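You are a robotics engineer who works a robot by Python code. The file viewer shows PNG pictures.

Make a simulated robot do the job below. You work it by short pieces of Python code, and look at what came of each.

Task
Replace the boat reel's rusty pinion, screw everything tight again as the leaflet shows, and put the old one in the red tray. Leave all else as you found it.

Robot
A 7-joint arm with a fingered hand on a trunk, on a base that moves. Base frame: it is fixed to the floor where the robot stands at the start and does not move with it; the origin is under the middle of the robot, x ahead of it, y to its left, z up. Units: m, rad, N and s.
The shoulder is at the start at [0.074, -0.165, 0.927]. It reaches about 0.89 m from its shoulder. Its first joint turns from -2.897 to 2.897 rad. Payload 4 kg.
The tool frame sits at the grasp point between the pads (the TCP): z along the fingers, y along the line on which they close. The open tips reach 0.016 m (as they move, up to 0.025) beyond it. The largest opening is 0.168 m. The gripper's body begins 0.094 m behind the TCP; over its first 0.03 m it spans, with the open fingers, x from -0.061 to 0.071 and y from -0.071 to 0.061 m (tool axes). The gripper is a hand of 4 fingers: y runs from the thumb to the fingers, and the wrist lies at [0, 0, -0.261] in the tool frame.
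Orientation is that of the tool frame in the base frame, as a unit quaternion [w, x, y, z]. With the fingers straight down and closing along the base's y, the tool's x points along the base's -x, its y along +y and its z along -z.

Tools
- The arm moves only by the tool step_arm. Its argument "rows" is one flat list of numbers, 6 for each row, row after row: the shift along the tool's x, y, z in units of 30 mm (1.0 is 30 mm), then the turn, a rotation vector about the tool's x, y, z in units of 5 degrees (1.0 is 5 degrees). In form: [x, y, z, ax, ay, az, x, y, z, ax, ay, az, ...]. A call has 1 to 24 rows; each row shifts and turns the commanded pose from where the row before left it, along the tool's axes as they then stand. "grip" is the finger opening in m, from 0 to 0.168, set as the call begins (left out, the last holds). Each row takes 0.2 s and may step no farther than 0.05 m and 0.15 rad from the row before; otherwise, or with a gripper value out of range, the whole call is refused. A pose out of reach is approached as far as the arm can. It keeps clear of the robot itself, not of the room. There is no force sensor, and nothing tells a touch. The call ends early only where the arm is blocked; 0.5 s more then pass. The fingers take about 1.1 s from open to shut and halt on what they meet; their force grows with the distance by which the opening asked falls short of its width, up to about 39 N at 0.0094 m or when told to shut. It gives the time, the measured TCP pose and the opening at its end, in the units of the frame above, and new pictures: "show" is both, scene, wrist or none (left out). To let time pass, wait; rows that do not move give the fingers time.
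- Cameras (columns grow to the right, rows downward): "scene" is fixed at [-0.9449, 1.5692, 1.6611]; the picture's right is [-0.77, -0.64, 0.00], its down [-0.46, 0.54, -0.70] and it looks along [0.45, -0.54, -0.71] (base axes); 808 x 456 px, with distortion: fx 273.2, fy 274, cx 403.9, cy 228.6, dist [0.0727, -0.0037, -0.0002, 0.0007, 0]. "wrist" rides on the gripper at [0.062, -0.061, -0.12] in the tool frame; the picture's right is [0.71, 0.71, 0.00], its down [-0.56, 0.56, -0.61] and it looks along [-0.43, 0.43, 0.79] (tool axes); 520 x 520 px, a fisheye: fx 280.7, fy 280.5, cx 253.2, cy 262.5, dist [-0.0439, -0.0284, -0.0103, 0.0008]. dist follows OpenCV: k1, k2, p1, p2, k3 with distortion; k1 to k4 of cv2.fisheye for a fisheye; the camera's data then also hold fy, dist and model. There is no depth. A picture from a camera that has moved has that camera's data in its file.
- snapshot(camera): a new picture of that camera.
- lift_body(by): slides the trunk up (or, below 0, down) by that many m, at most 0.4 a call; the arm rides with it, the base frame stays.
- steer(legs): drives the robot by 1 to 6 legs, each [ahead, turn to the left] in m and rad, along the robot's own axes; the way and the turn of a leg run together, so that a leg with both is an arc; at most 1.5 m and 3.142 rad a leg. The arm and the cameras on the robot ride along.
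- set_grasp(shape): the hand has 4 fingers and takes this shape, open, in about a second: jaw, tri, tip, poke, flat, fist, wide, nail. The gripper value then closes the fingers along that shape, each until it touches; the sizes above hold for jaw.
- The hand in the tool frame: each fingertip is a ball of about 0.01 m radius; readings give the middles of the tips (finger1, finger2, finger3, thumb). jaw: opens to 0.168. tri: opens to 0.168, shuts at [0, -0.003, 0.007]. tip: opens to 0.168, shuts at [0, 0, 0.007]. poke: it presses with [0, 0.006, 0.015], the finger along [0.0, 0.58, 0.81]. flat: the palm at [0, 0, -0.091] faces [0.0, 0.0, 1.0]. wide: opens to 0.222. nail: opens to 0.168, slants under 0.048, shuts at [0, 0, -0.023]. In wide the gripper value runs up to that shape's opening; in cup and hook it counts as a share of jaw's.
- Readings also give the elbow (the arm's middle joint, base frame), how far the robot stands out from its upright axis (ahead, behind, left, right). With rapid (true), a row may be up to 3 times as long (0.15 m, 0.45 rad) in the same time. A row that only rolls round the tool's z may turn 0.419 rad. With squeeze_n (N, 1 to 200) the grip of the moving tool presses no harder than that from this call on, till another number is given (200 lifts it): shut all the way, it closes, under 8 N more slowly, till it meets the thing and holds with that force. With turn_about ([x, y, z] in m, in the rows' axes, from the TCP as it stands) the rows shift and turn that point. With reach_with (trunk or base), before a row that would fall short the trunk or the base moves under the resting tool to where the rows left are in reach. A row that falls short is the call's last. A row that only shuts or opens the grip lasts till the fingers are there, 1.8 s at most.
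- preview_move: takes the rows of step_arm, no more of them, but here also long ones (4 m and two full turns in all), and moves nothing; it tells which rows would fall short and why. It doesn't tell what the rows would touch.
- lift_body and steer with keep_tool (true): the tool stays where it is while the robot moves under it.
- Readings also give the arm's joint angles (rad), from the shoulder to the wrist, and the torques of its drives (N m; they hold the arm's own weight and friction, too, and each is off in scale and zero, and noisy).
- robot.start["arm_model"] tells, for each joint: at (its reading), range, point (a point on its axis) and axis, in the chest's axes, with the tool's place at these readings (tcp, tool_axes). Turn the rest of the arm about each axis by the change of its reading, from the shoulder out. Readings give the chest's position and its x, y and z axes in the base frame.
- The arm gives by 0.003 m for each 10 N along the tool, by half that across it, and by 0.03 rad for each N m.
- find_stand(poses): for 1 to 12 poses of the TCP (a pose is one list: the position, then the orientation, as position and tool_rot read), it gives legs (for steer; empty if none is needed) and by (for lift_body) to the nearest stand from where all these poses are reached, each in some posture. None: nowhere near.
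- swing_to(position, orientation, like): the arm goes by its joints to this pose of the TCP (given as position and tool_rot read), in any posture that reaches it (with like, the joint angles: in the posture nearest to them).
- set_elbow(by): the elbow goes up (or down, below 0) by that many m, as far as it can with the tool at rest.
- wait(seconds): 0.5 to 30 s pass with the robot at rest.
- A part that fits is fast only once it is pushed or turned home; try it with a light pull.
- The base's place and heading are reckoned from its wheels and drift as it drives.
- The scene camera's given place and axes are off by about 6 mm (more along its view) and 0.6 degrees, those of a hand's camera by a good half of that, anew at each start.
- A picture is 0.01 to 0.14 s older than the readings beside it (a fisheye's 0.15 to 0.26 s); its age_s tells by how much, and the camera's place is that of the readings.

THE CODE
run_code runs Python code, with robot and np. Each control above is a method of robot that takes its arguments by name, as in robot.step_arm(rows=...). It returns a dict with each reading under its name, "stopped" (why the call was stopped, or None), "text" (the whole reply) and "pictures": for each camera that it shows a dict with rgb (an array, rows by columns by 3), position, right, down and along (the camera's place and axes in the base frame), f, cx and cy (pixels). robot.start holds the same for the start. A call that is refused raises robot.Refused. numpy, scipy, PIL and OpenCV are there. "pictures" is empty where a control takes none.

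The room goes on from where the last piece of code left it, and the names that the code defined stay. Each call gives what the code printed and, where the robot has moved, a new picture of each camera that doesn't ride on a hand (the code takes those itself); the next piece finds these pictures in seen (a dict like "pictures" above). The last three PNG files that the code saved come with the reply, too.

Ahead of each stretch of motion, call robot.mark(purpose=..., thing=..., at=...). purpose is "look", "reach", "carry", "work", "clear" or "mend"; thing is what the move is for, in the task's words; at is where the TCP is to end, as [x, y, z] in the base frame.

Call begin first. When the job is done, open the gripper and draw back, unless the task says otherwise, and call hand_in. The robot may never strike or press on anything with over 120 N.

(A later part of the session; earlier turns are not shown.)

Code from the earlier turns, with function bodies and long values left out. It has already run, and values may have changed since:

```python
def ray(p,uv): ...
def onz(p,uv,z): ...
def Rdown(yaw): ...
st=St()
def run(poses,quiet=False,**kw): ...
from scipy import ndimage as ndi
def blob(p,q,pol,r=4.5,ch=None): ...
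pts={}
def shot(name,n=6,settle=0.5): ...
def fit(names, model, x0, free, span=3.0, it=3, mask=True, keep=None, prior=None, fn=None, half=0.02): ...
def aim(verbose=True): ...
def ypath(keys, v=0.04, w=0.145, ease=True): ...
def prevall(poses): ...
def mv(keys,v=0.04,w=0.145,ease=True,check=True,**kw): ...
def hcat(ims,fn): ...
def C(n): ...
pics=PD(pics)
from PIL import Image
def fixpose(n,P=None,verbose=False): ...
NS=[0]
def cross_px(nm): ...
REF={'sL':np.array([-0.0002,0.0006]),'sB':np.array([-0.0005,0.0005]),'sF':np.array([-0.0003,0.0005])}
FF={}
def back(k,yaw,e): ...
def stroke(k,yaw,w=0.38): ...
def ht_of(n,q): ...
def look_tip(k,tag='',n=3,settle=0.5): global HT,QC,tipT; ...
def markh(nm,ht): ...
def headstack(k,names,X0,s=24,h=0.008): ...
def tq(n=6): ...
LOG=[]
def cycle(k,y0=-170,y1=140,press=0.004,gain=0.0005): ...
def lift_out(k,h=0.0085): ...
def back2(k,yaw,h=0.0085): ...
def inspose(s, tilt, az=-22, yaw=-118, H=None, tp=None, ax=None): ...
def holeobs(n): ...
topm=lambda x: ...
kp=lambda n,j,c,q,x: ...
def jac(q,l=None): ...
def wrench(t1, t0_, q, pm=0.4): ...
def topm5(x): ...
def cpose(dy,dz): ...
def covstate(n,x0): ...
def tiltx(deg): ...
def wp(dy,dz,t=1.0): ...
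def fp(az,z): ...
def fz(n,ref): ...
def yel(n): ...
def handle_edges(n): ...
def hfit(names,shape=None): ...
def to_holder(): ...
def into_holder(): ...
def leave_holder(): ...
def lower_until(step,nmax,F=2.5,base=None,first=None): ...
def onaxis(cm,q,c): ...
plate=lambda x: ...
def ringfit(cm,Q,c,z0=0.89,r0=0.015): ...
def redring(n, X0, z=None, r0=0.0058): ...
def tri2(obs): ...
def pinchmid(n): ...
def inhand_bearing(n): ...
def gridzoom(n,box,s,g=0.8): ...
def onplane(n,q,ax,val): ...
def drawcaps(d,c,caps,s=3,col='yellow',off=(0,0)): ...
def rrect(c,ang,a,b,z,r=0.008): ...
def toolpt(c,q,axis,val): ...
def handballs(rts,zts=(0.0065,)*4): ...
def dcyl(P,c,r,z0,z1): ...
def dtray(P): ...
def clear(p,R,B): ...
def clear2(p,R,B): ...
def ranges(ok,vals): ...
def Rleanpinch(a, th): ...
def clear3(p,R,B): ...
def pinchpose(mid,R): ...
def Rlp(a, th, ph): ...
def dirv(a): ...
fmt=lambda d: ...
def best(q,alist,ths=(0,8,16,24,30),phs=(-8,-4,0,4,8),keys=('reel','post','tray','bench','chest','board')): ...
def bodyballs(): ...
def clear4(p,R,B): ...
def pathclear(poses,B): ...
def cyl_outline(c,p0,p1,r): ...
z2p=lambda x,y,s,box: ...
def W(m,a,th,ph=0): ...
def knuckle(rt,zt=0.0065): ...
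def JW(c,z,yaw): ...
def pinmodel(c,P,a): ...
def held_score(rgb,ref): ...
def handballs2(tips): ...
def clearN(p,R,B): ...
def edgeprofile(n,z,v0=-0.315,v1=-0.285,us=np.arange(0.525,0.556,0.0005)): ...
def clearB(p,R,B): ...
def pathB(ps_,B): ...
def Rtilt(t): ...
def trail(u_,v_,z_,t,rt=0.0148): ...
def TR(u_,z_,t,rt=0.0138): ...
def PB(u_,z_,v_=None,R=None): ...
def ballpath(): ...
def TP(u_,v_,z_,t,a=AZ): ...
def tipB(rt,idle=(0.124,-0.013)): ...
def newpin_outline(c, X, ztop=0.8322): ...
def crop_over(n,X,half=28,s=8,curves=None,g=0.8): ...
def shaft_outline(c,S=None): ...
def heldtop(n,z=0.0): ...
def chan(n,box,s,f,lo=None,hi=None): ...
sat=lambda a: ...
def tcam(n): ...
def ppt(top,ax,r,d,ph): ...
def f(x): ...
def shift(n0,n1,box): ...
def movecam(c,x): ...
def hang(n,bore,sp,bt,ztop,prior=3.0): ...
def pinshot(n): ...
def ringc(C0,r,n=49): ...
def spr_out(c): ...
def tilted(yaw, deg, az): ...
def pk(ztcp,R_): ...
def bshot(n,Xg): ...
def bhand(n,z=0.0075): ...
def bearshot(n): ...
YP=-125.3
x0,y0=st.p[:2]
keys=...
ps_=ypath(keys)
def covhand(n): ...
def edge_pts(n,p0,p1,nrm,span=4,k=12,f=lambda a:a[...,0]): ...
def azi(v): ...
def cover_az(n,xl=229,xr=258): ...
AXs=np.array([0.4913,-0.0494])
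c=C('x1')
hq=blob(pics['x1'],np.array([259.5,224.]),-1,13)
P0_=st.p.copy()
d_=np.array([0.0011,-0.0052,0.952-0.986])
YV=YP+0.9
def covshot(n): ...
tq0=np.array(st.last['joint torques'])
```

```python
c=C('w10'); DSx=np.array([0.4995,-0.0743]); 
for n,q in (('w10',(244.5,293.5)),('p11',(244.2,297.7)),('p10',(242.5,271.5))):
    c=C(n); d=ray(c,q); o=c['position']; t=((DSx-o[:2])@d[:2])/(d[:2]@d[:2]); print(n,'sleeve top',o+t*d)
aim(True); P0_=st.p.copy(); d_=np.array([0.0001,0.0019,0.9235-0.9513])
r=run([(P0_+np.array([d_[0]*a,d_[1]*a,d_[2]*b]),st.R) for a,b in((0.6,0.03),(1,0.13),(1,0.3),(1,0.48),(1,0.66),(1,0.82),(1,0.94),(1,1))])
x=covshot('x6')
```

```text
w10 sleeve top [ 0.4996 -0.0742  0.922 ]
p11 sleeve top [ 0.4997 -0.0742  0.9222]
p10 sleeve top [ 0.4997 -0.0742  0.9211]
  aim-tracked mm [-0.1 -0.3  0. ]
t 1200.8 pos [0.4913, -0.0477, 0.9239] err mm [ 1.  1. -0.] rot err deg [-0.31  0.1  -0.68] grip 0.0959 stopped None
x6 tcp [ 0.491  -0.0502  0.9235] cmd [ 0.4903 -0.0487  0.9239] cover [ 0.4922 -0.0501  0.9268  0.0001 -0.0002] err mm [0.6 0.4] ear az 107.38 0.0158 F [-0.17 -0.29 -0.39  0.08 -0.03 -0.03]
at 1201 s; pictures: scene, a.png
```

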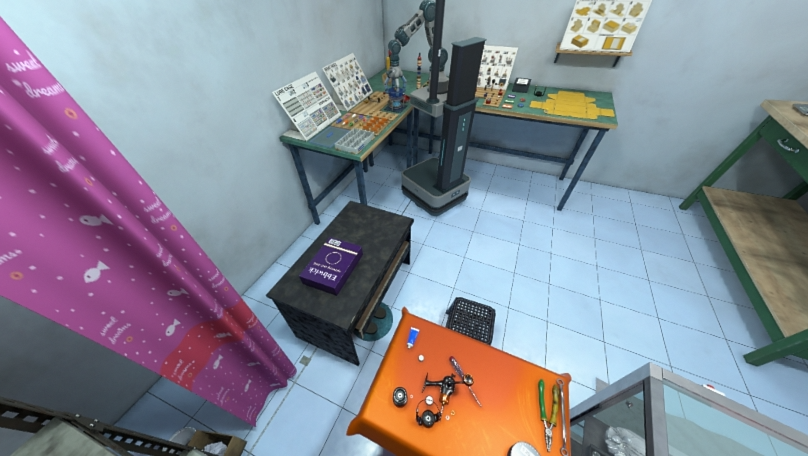

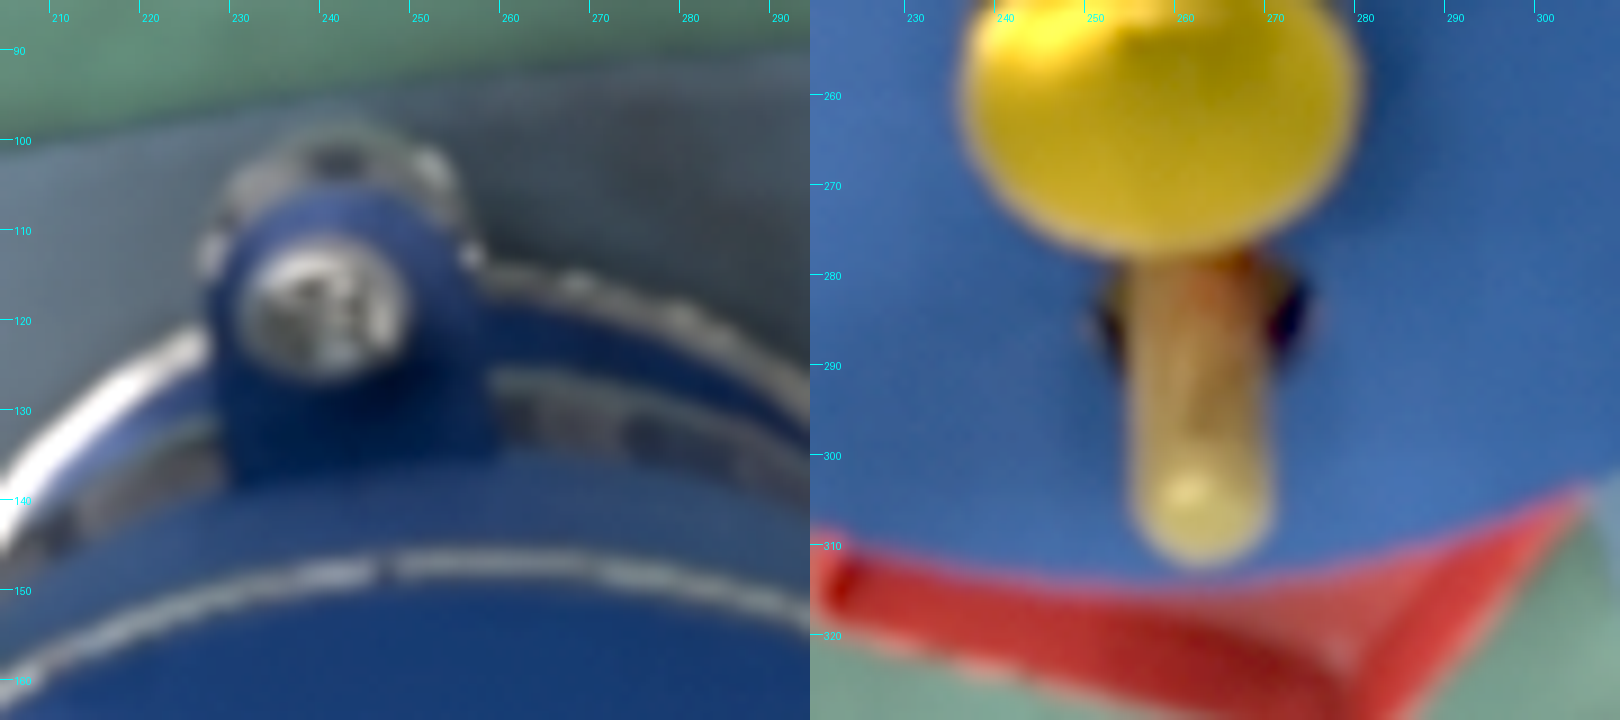

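```python
aim(True); P0_=st.p.copy(); d_=np.array([-0.0005,-0.0003,0]); tq0=np.array(st.last['joint torques'])
r=run([(P0_+d_+[0,0,-z],st.R) for z in (0.0005,0.002,0.0035,0.005)],quiet=True); w_=wrench(r['joint torques'],tq0,r['joint angles'],pm=0.15)[0]; print(r['position'],w_)
if w_[2]>-3:
    r=run([(P0_+d_+[0,0,-z],st.R) for z in (0.0065,0.0085,0.0105)],quiet=True)
x=covshot('x7')
```

```text
aim-tracked mm [-0.2 -0.5 -0.2]
[0.4905, -0.0498, 0.921] [-0.2   0.45 -7.1  -0.17  0.    0.04]
x7 tcp [ 0.4901 -0.0503  0.921 ] cmd [ 0.4898 -0.049   0.9189] cover [ 0.4914 -0.0503  0.9246  0.0002 -0.0003] err mm [-0.2  0.2] ear az 107.37 0.0156 F [-0.37  0.21 -7.98 -0.05  0.05  0.01]
at 1203 s; pictures: scene, a.png
```

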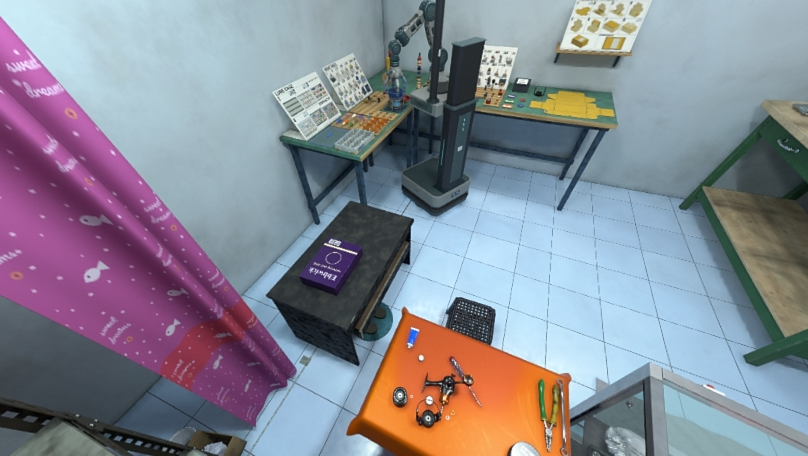

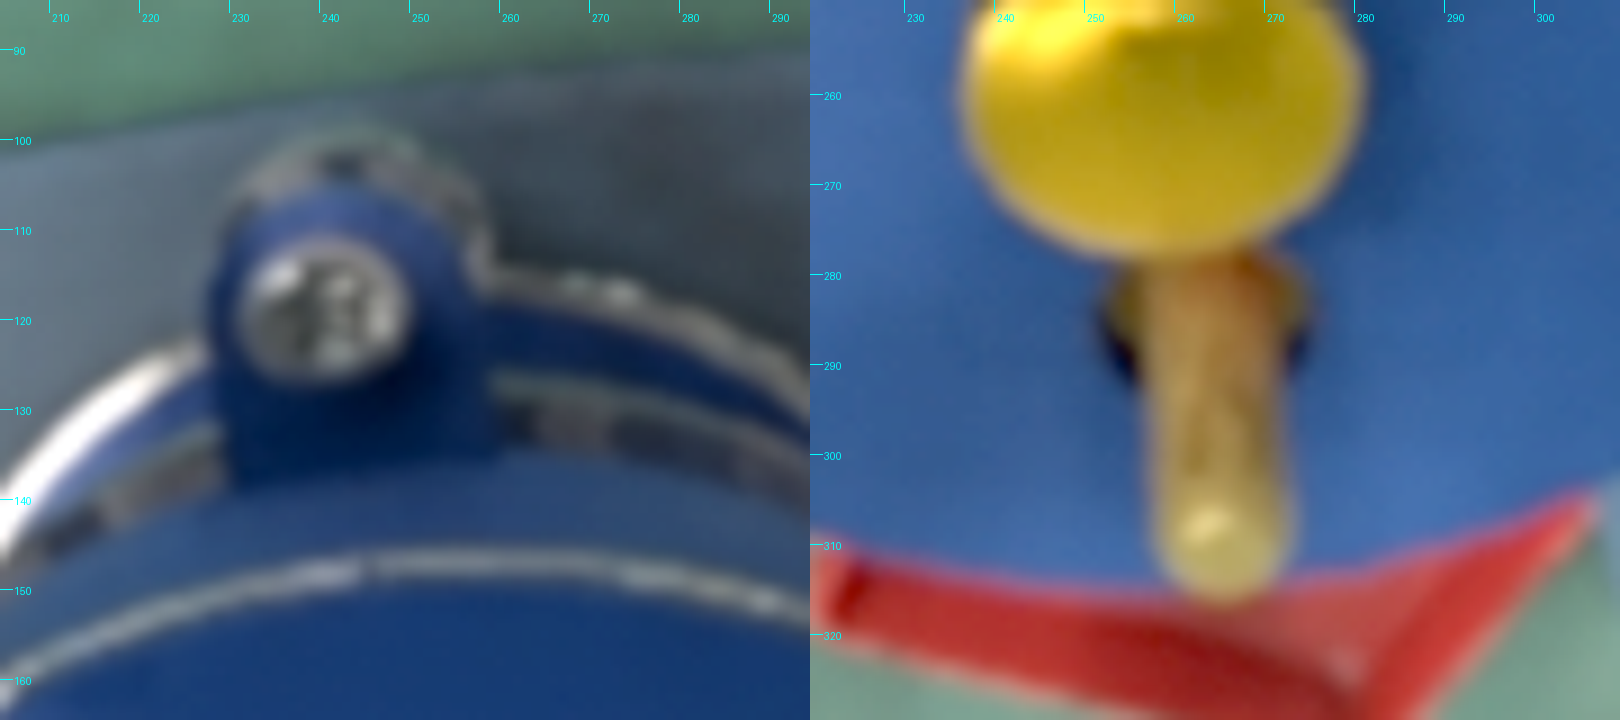

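```python
def holefit(n,z=None):
    c=C(n); x=covhand(n); z=x[2] if z is None else z
    def hc(P_,r_): return ringc(P_,r_)
    sh=np.array([0.4995,-0.0743,0.9458])
    im=crop_over(n,np.array([0.4995,-0.0743,(z+0.9458)/2-0.003]),half=30,s=10,g=0.6,curves=lambda c:[hc([0.4995,-0.0743,z],0.007),hc(sh,0.004),hc([0.4995,-0.0743,0.922],0.0064)]); return im
hcat([holefit(n) for n in ('x6','x7','v16')],'a.png')
hcat([crop_over(n,np.array([0.4995,-0.0743,(covhand(n)[2]+0.9458)/2-0.003]),half=30,s=10,g=0.6) for n in ('x6','x7','v16')],'b.png')
```

```text
at 1203 s; pictures: a.png, b.png
```

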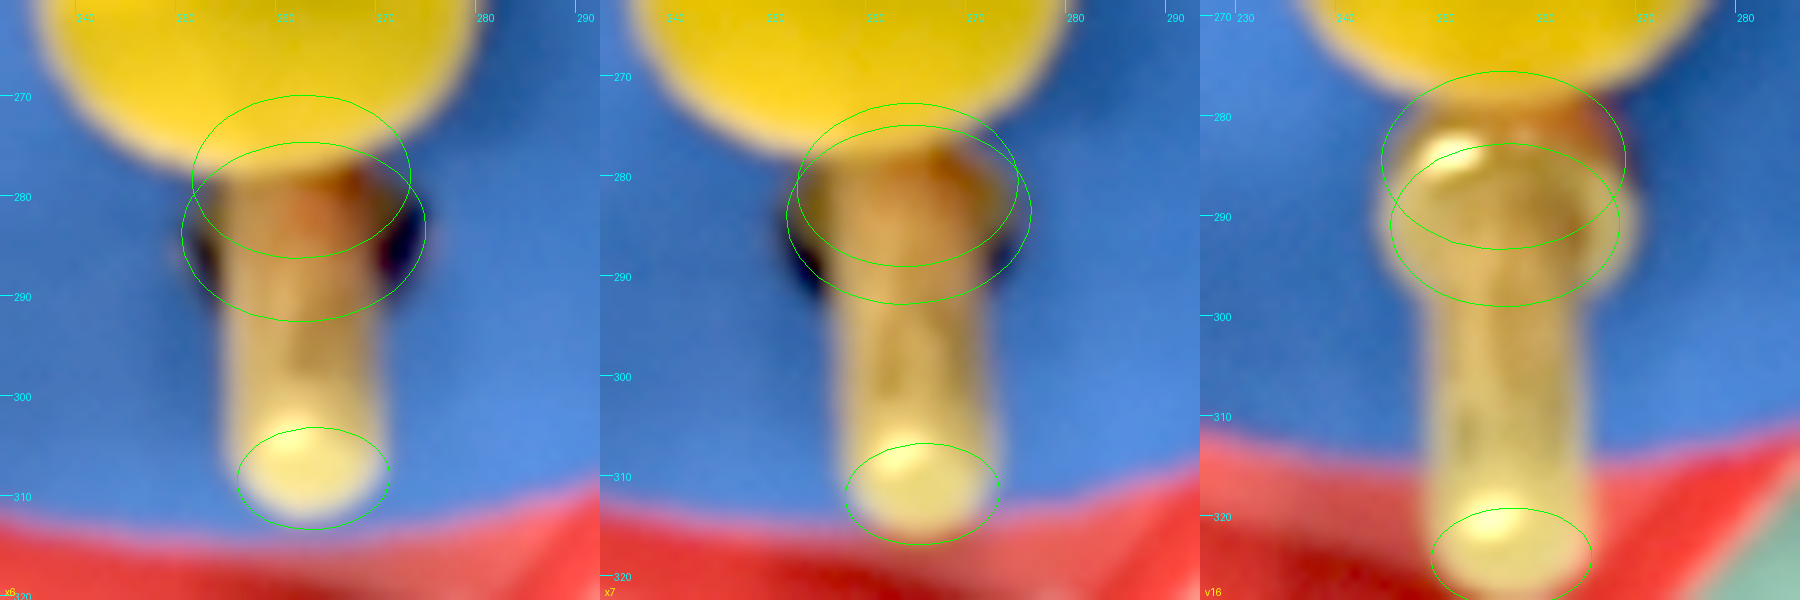

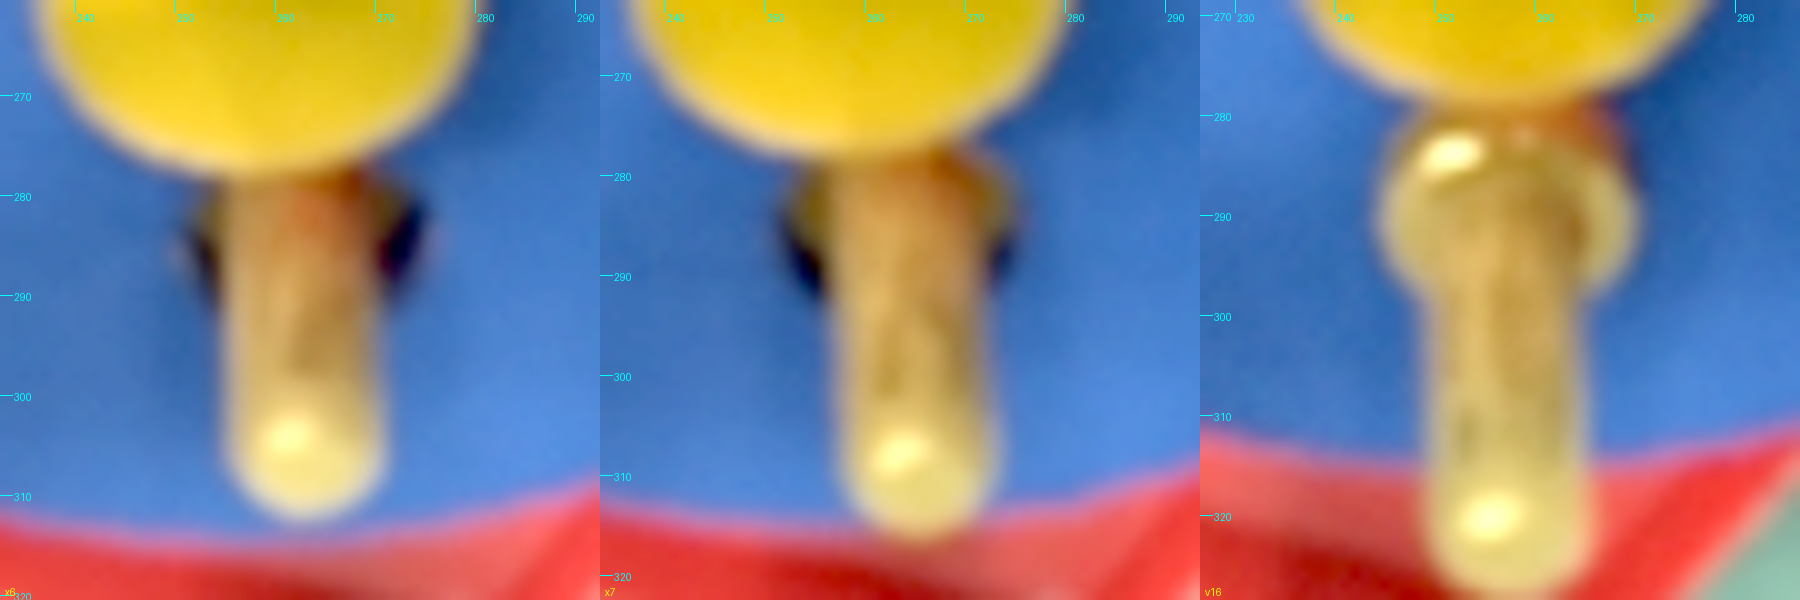

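```python
aim(True); P0_=st.p.copy(); d_=np.array([0.0003,0.0011,0])
r=run([(P0_+[0,0,0.0018],st.R),(P0_+d_+[0,0,0.0024],st.R),(P0_+d_+[0,0,0.002],st.R),(P0_+d_+[0,0,0.001],st.R),(P0_+d_+[0,0,0.0],st.R)],quiet=True); w_=wrench(r['joint torques'],tq0,r['joint angles'],pm=0.15)[0]; print(r['position'],w_)
if w_[2]>-3:
    r=run([(P0_+d_+[0,0,-z],st.R) for z in (0.0015,0.0035,0.0055)],quiet=True)
x=covshot('x8')
```

```text
aim-tracked mm [-0.1 -0.3 -0.3]
[0.4895, -0.0479, 0.9193] [-0.77 -0.02  0.19  0.02 -0.12 -0.03]
x8 tcp [ 0.4904 -0.0496  0.9127] cmd [ 0.4901 -0.0479  0.9134] cover [ 0.4916 -0.0497  0.9161  0.0001  0.0002] err mm [-0.   0.8] ear az 107.36 0.0162 F [-0.19 -0.29  0.02  0.08 -0.02  0.  ]
at 1207 s; pictures: scene, a.png
```

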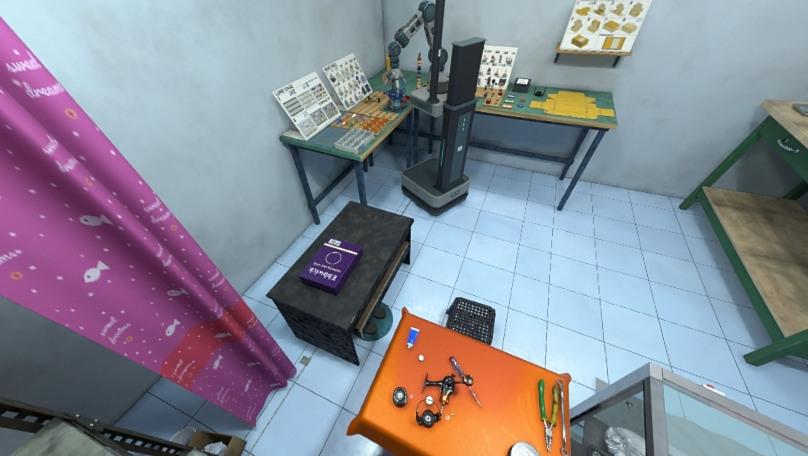

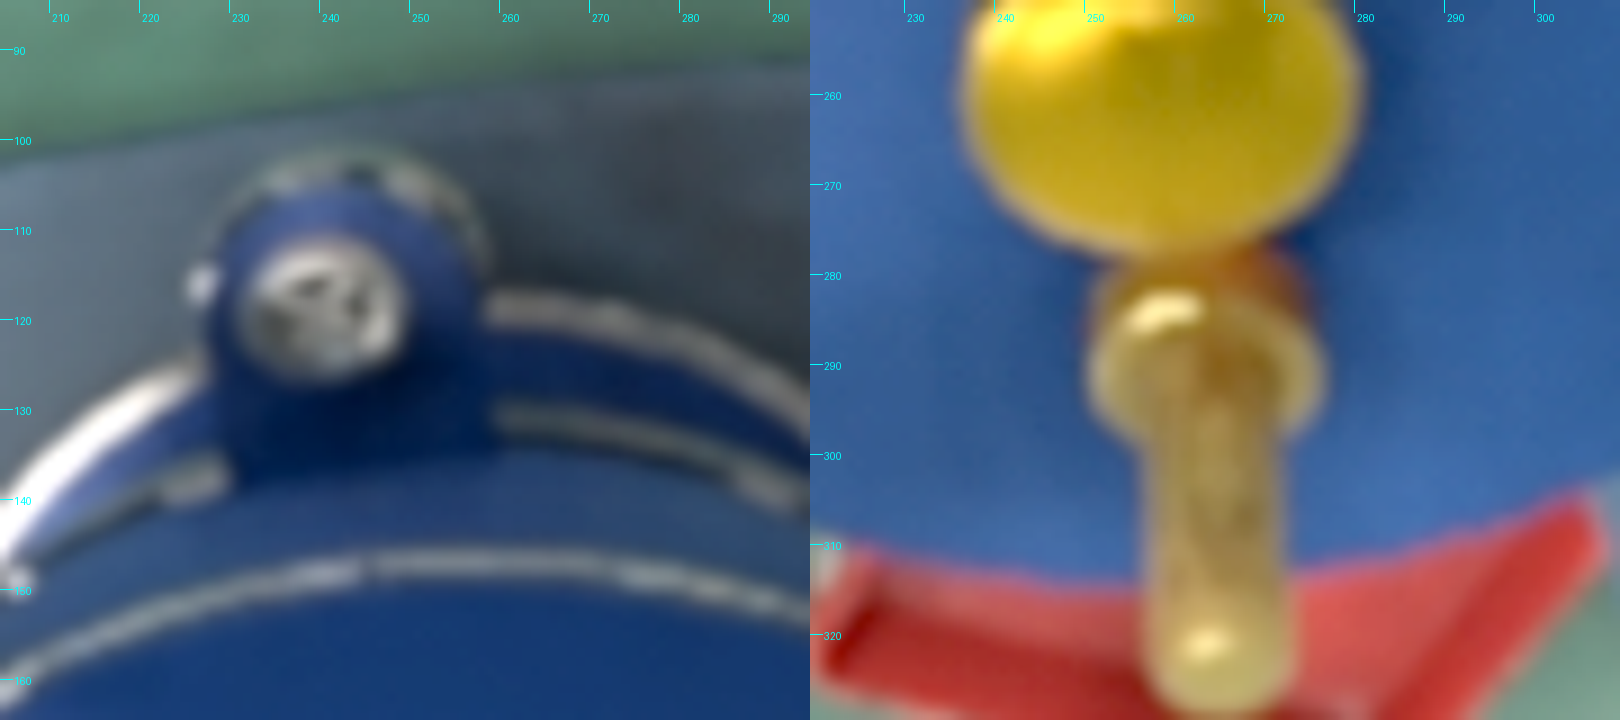

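```python
P0_=st.p.copy()
r=run([(P0_+[0,0.0002,-z],st.R) for z in (0.0012,0.0028,0.0044,0.0058,0.0068)],quiet=True); w_=wrench(r['joint torques'],tq0,r['joint angles'],pm=0.15)[0]; print(r['position'],w_)
if w_[2]>-3: print(lower_until(0.001,3,F=3,base=tq0))
x=covshot('x9')
hcat([gridzoom(n,[215,92,275,147],10) for n in ('x8','x9','v15')],'b.png')
```

```text
[0.4903, -0.0465, 0.9065] [-0.36 -0.17  0.01  0.09 -0.07 -0.01]
  z cmd 0.9056 meas 0.9065 [-0.13 -0.03 -0.76  0.03 -0.1   0.04]
  z cmd 0.9046 meas 0.9063 [-0.24 -0.07 -3.4   0.04 -0.05  0.01]
True
x9 tcp [ 0.4908 -0.0489  0.9055] cmd [ 0.4901 -0.0477  0.9046] cover [ 0.4921 -0.0493  0.9092 -0.0003  0.0007] err mm [0.5 1.2] ear az 107.34 0.0156 F [-0.1   0.17 -3.85 -0.03 -0.03  0.02]
at 1210 s; pictures: scene, a.png, b.png
```

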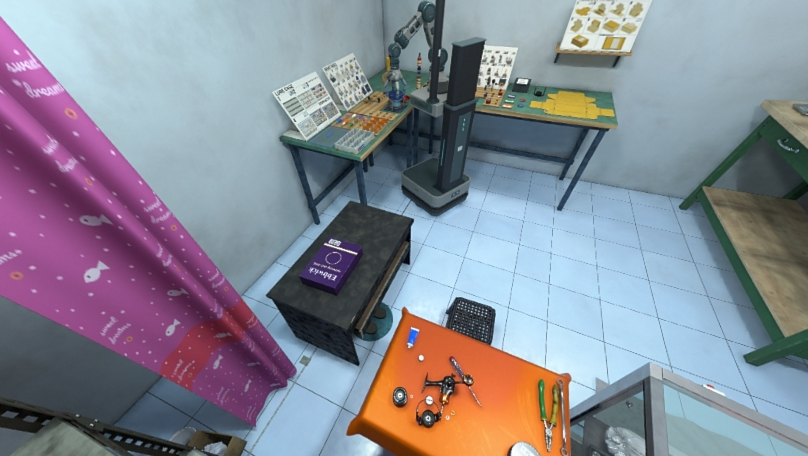

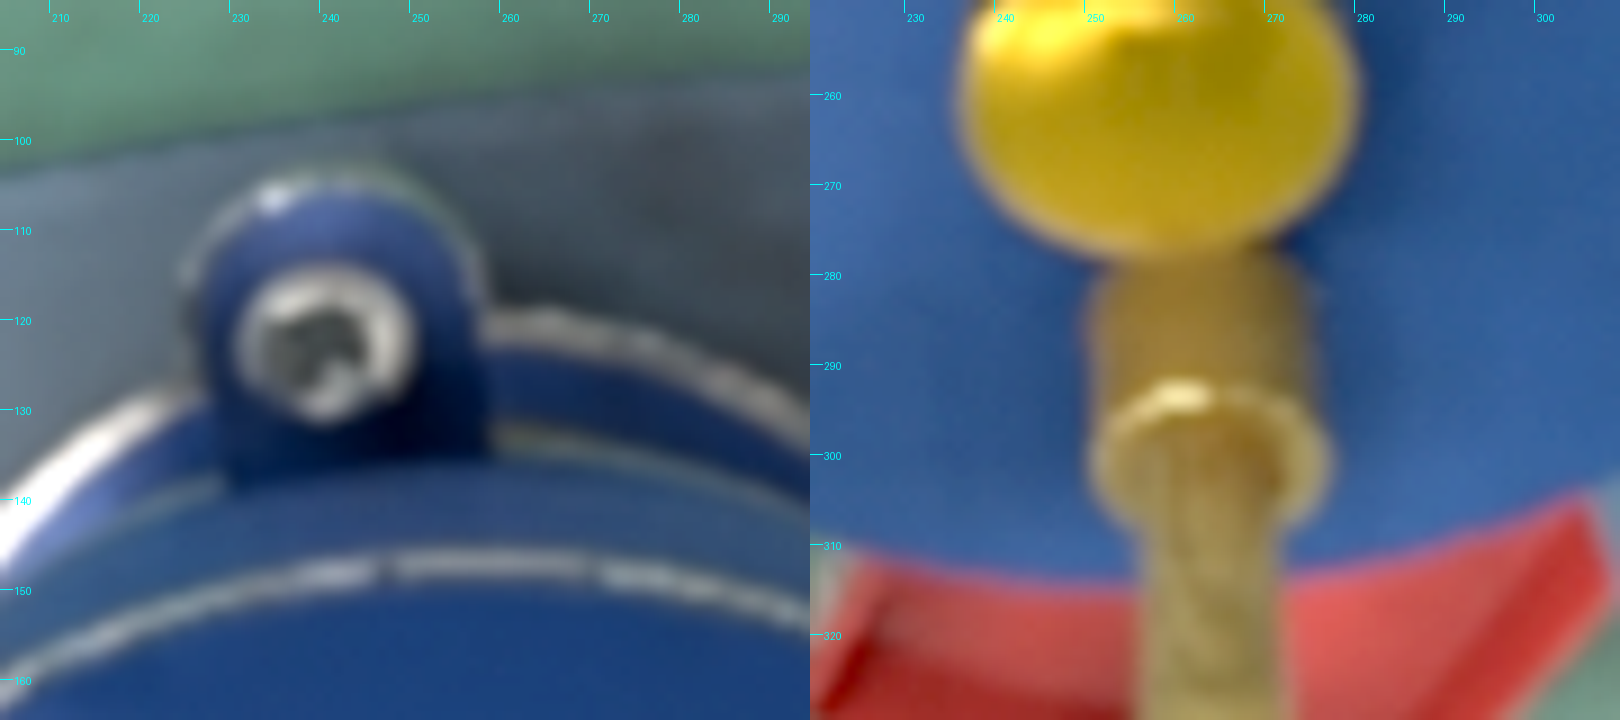

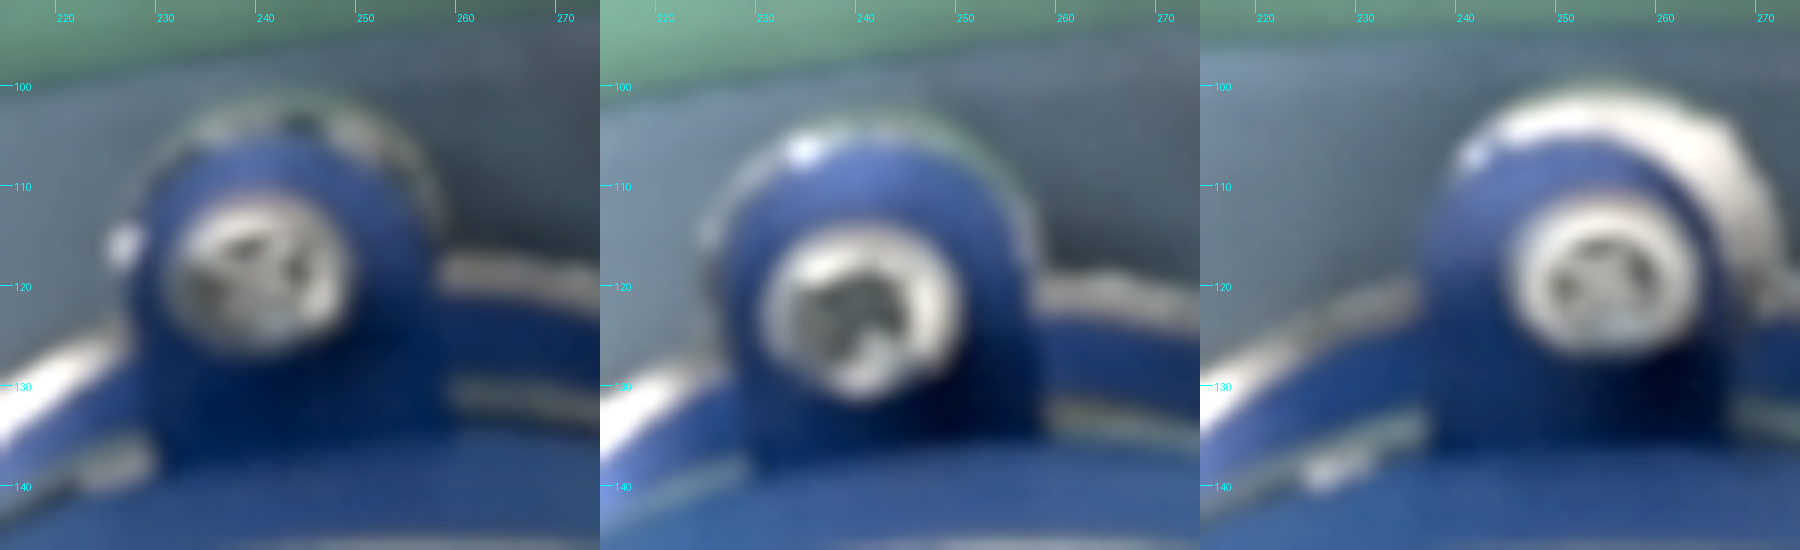

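```python
robot.mark(purpose='work',thing='cover',at=[0.4909,-0.0496,0.905])
P0_=st.p.copy()
r=run([(P0_+[-0.0003,-0.0002,-z],st.R) for z in (0.001,0.002,0.0028)],quiet=True)
x=covshot('x10')
hcat([gridzoom(n,[215,92,275,147],10) for n in ('x9','x10','v14')],'b.png')
Image.fromarray(pics['x10']['rgb']).resize((1040,1040)).save('c.png')
for n in('v14','v15','x9','x10'):
    x=fit([n],topm5,np.array([0.4913,-0.0496,0.909,0,0]),[0,1,2,3,4],keep=kp,half=0.07,span=5); print(n,np.round(x,4),round(fit.rms,2))
```

```text
x10 tcp [ 0.4907 -0.0489  0.905 ] cmd [ 0.4898 -0.0479  0.9018] cover [ 0.4921 -0.0489  0.9092 -0.0003  0.0003] err mm [0.5 1.6] ear az 107.43 0.0157 F [ -1.19   1.49 -14.89  -0.28   0.1   -0.01]
v14 [ 0.4917 -0.0496  0.9092 -0.0001  0.0009] 0.22
v15 [ 0.4915 -0.0506  0.9089  0.0002  0.0002] 0.13
x9 [ 0.4921 -0.0492  0.9093 -0.0003  0.0006] 0.12
x10 [ 0.4922 -0.0488  0.9092 -0.0005  0.0003] 0.13
at 1212 s; pictures: scene, a.png, b.png, c.png
```

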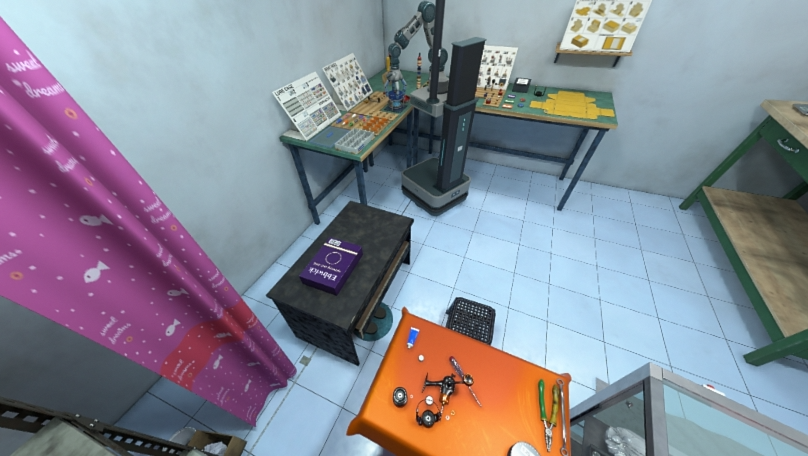

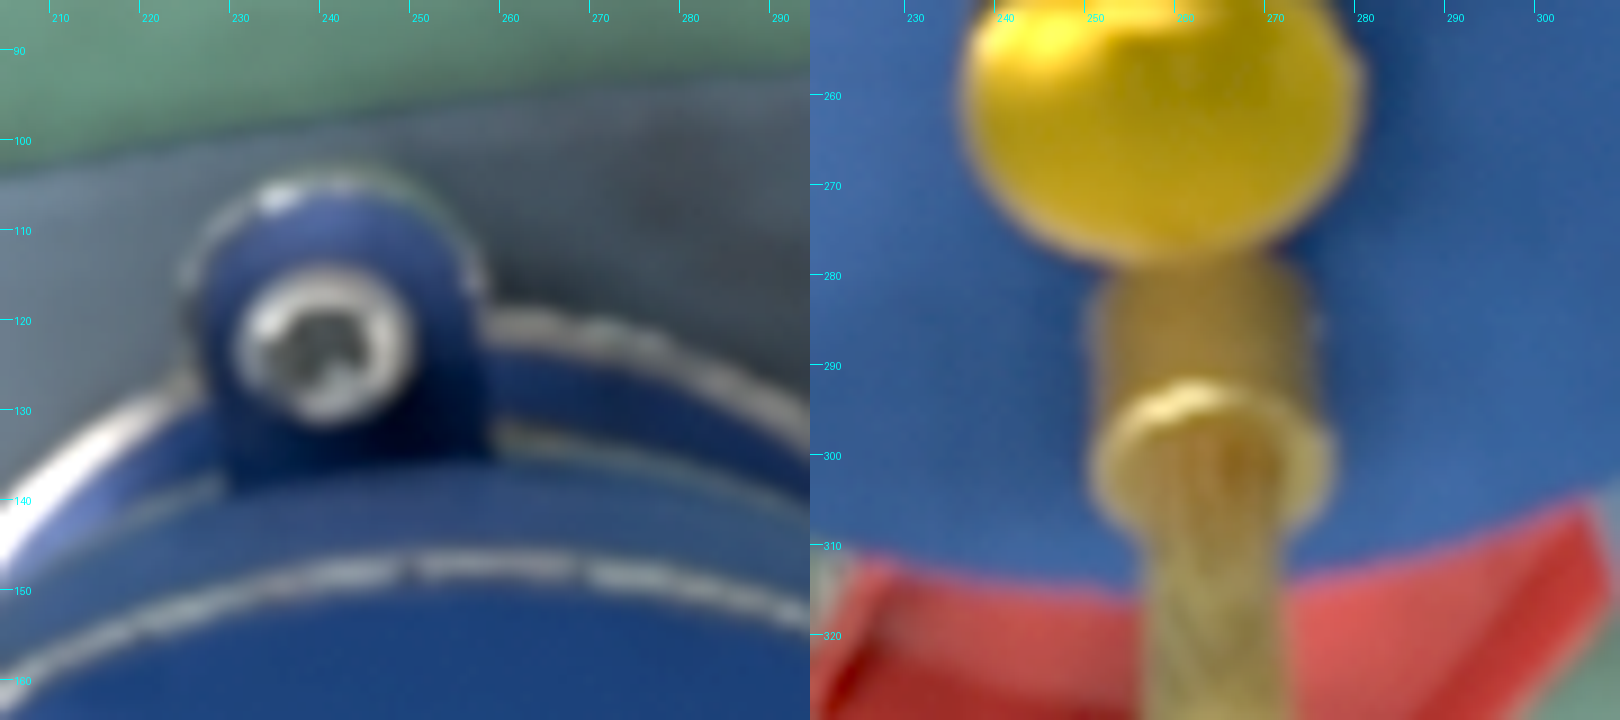

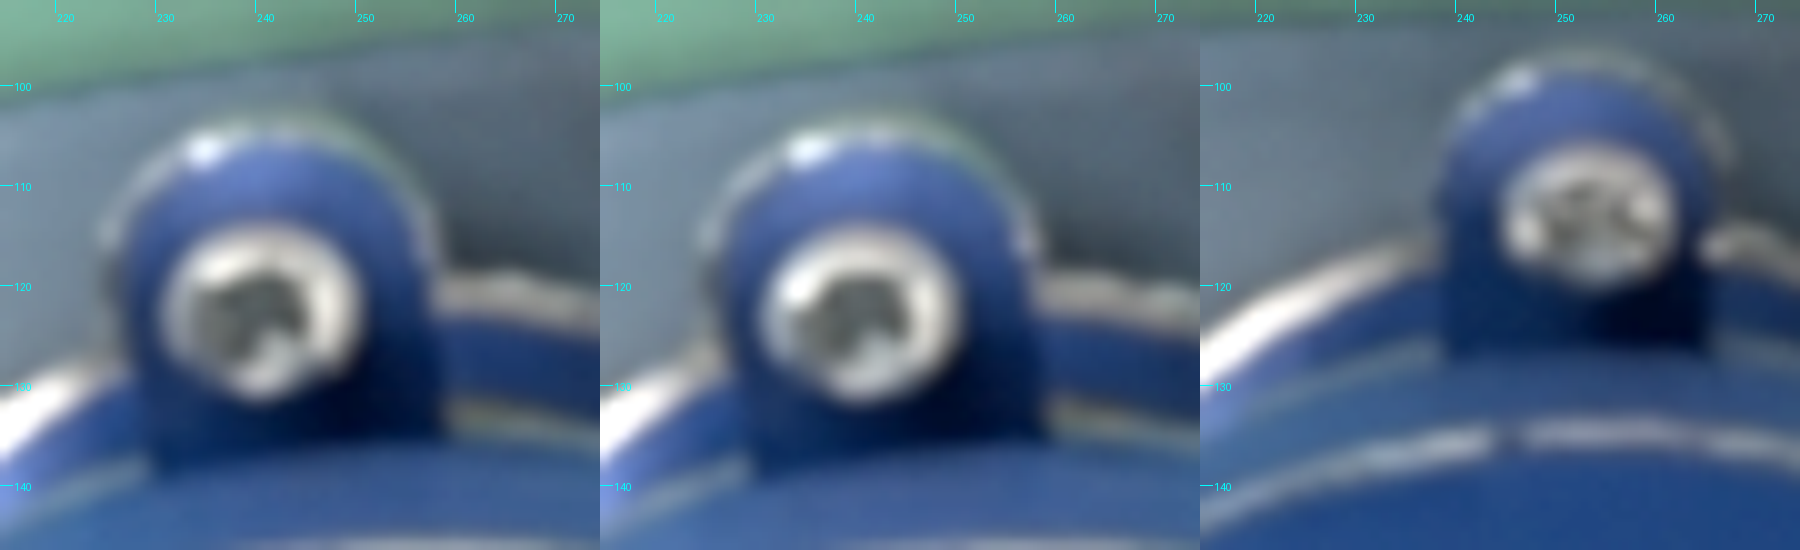

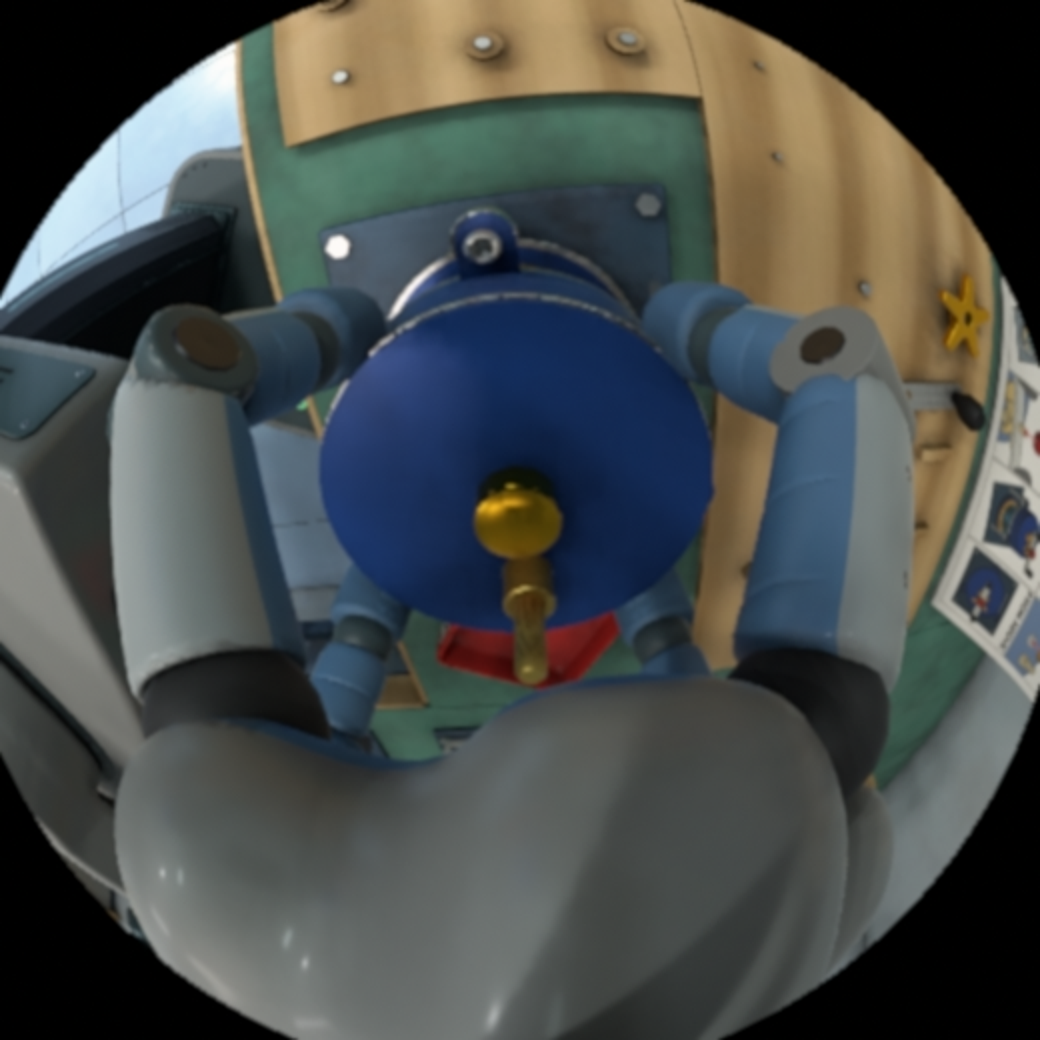

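```python
for nm in ['HT','QC','tipT','tp_','ax_','ZS','Hc','HOLE','SH','PRE','GP','OFF','XY','offs','cen','LD']:
    if nm in globals(): print(nm,repr(globals()[nm])[:400])
for n in ['u1','u2','u3','u4','u5','u6','u7','k103','k104','k105','k106','k107','k108','k126','k127','u8']:
    l=pics[n]['last']; R_=pics[n]['cmd'][1]; print(n,l.get('clock'),np.round(pics[n]['cmd'][0],4),np.round(C(n)['tcp'],4),'yaw',round(np.degrees(np.arctan2(R_[1,1],R_[0,1]))-90,1),'z',np.round(R_[:,2],3),l['grip_width'],np.round(l['joint angles'],2))
```

```text
HT np.float64(0.03549873769723223)
QC array([257.8278, 290.9543])
tipT array([-0.0013,  0.0025,  0.1535])
tp_ array([-0.0016,  0.0022,  0.1535])
ax_ array([ 0.0122, -0.0109, -0.9999])
ZS {'sL': np.float64(-0.00022482953887062728), 'sF': -0.001, 'sB': np.float64(0.0014936724042995864)}
Hc array([ 0.9153, -0.4198,  0.8704])
HOLE array([ 0.9162, -0.425 ,  0.8704])
SH array([ 0.4997, -0.0742])
PRE (array([ 0.9  , -0.416,  1.028]), array([[ 0.4655,  0.8624,  0.1988],
       [ 0.8842, -0.4632, -0.0608],
       [ 0.0397,  0.2041, -0.9781]]))
GP (array([ 0.911 , -0.4202,  0.9605]), array([[ 0.4694,  0.8818,  0.0453],
       [ 0.883 , -0.469 , -0.0183],
       [ 0.0051,  0.0486, -0.9988]]))
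cen <function <lambda> at 0x7efe218179c0>
u1 751.8 [ 0.9018 -0.4186  1.018 ] [ 0.8991 -0.4198  1.0203] yaw -118.0 z [ 0.094 -0.025 -0.995] 0.0332 [ 0.22 -0.14  0.89  0.66  0.04  1.48  0.19]
u2 753.8 [ 0.9033 -0.4151  1.0107] [ 0.9023 -0.4159  1.0116] yaw -118.0 z [ 0.082 -0.02  -0.996] 0.0332 [ 0.18 -0.11  0.92  0.63  0.09  1.49  0.16]
u3 757.5 [ 0.9115 -0.4192  0.9528] [ 0.9099 -0.4215  0.9533] yaw -118.0 z [ 0.021  0.005 -1.   ] 0.0332 [0.09 0.01 1.22 0.28 0.1  1.62 0.1 ]
u4 762.2 [ 0.9   -0.416  1.028] [ 0.898  -0.4173  1.0272] yaw -118.2 z [ 0.199 -0.061 -0.978] 0.0665 [ 0.62 -0.73  0.91  0.61  0.35  1.41  0.07]
u5 820.3 [ 0.9   -0.416  1.028] [ 0.8992 -0.4188  1.0312] yaw -118.2 z [ 0.199 -0.061 -0.978] 0.0655 [ 0.46 -0.48  0.77  0.86  0.14  1.31  0.2 ]
u6 822.3 [ 0.911  -0.4202  0.9605] [ 0.9096 -0.4231  0.9606] yaw -118.0 z [ 0.045 -0.018 -0.999] 0.0522 [ 0.18 -0.12  1.09  0.49  0.2   1.5   0.05]
u7 824.4 [ 0.9107 -0.4179  0.9604] [ 0.9086 -0.421   0.9619] yaw -118.0 z [ 0.045 -0.018 -0.999] 0.0317 [ 0.18 -0.12  1.08  0.52  0.21  1.5   0.05]
k103 829.4 [ 0.5519 -0.0552  1.0478] [ 0.5511 -0.0553  1.0486] yaw -185.0 z [ 0.  0. -1.] 0.0311 [ 0.43 -1.55 -0.01  1.89  0.01  1.26  2.59]
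k104 830.5 [ 0.5528 -0.0539  1.0478] [ 0.5518 -0.0549  1.0481] yaw -185.0 z [ 0.  0. -1.] 0.0311 [ 0.42 -1.54 -0.    1.89  0.01  1.26  2.59]
k105 832.2 [ 0.5529 -0.0533  1.0337] [ 0.5529 -0.0545  1.0407] yaw -185.0 z [ 0.  0. -1.] 0.032 [ 0.43 -1.54  0.    1.91  0.01  1.23  2.59]
k106 833.5 [ 0.5529 -0.0533  1.0432] [ 0.5522 -0.0545  1.043 ] yaw -185.0 z [ 0.  0. -1.] 0.0319 [ 0.42 -1.54  0.    1.9   0.01  1.24  2.59]
k107 835.1 [ 0.5522 -0.0538  1.0348] [ 0.5525 -0.0543  1.0406] yaw -185.0 z [ 0.  0. -1.] 0.032 [ 0.42 -1.54  0.    1.91  0.01  1.23  2.59]
k108 836.3 [ 0.5522 -0.0538  1.0431] [ 0.553  -0.0549  1.0419] yaw -185.0 z [ 0.  0. -1.] 0.0319 [ 0.42 -1.54  0.    1.91  0.01  1.24  2.59]
k126 896.5 [ 0.5529 -0.0521  1.0375] [ 0.5532 -0.0537  1.0409] yaw -185.0 z [ 0.  0. -1.] 0.0311 [ 0.18 -1.29 -0.15  2.06  0.02  1.23  2.56]
k127 903.7 [ 0.5547 -0.0542  1.0422] [ 0.5553 -0.0553  1.0429] yaw -240.0 z [ 0.  0. -1.] 0.0306 [ 0.3  -1.41 -0.07  1.98  0.01  1.24 -2.74]
u8 909.1 [ 0.8958 -0.4128  1.0286] [ 0.893  -0.4147  1.0315] yaw -118.0 z [ 0.109 -0.03  -0.994] 0.0307 [ 0.27 -0.23  0.82  0.76  0.09  1.45  0.18]
at 1212 s; pictures: none, as the robot has not moved
```

```python
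print('REF',REF,'FF',FF,'NS',NS,'LOG',LOG[-30:])
hcat([Image.fromarray(pics[n]['rgb']).resize((660,660)) for n in ('u5','u6','u7')],'a.png')
hcat([Image.fromarray(pics[n]['rgb']).resize((660,660)) for n in ('k103','k105','u8')],'b.png')
```

```text
REF {'sL': array([-0.0002,  0.0006]), 'sB': array([0.    , 0.0006]), 'sF': array([-0.0001,  0.0005])} FF {'sL': array([0.0029, 0.0009]), 'sF': array([0.002 , 0.0005]), 'sB': array([0.0039, 0.003 ])} NS [127] LOG [('sL', np.float64(-0.7), np.float64(-0.4)), ('sL', np.float64(-0.4), np.float64(-0.3)), ('sL', np.float64(-0.7), np.float64(-0.2)), ('sL', np.float64(-0.5), np.float64(0.0)), ('sL', np.float64(-0.6), np.float64(-0.4)), ('sF', -3.2, -2.4), ('sF', -2.7, -1.4), ('sF', -2.0, -1.1), ('sF', -1.4, -1.0), ('sF', -1.0, -0.9), ('sF', -1.2, -1.4), ('sB', -2.9, -2.3), ('sB', -2.0, -2.1), ('sB', -2.1, -1.8), ('sB', -2.1, -2.0), ('sB', 1.2, 1.1), ('sB', 1.7, 1.5)]
at 1212 s; pictures: a.png, b.png
```

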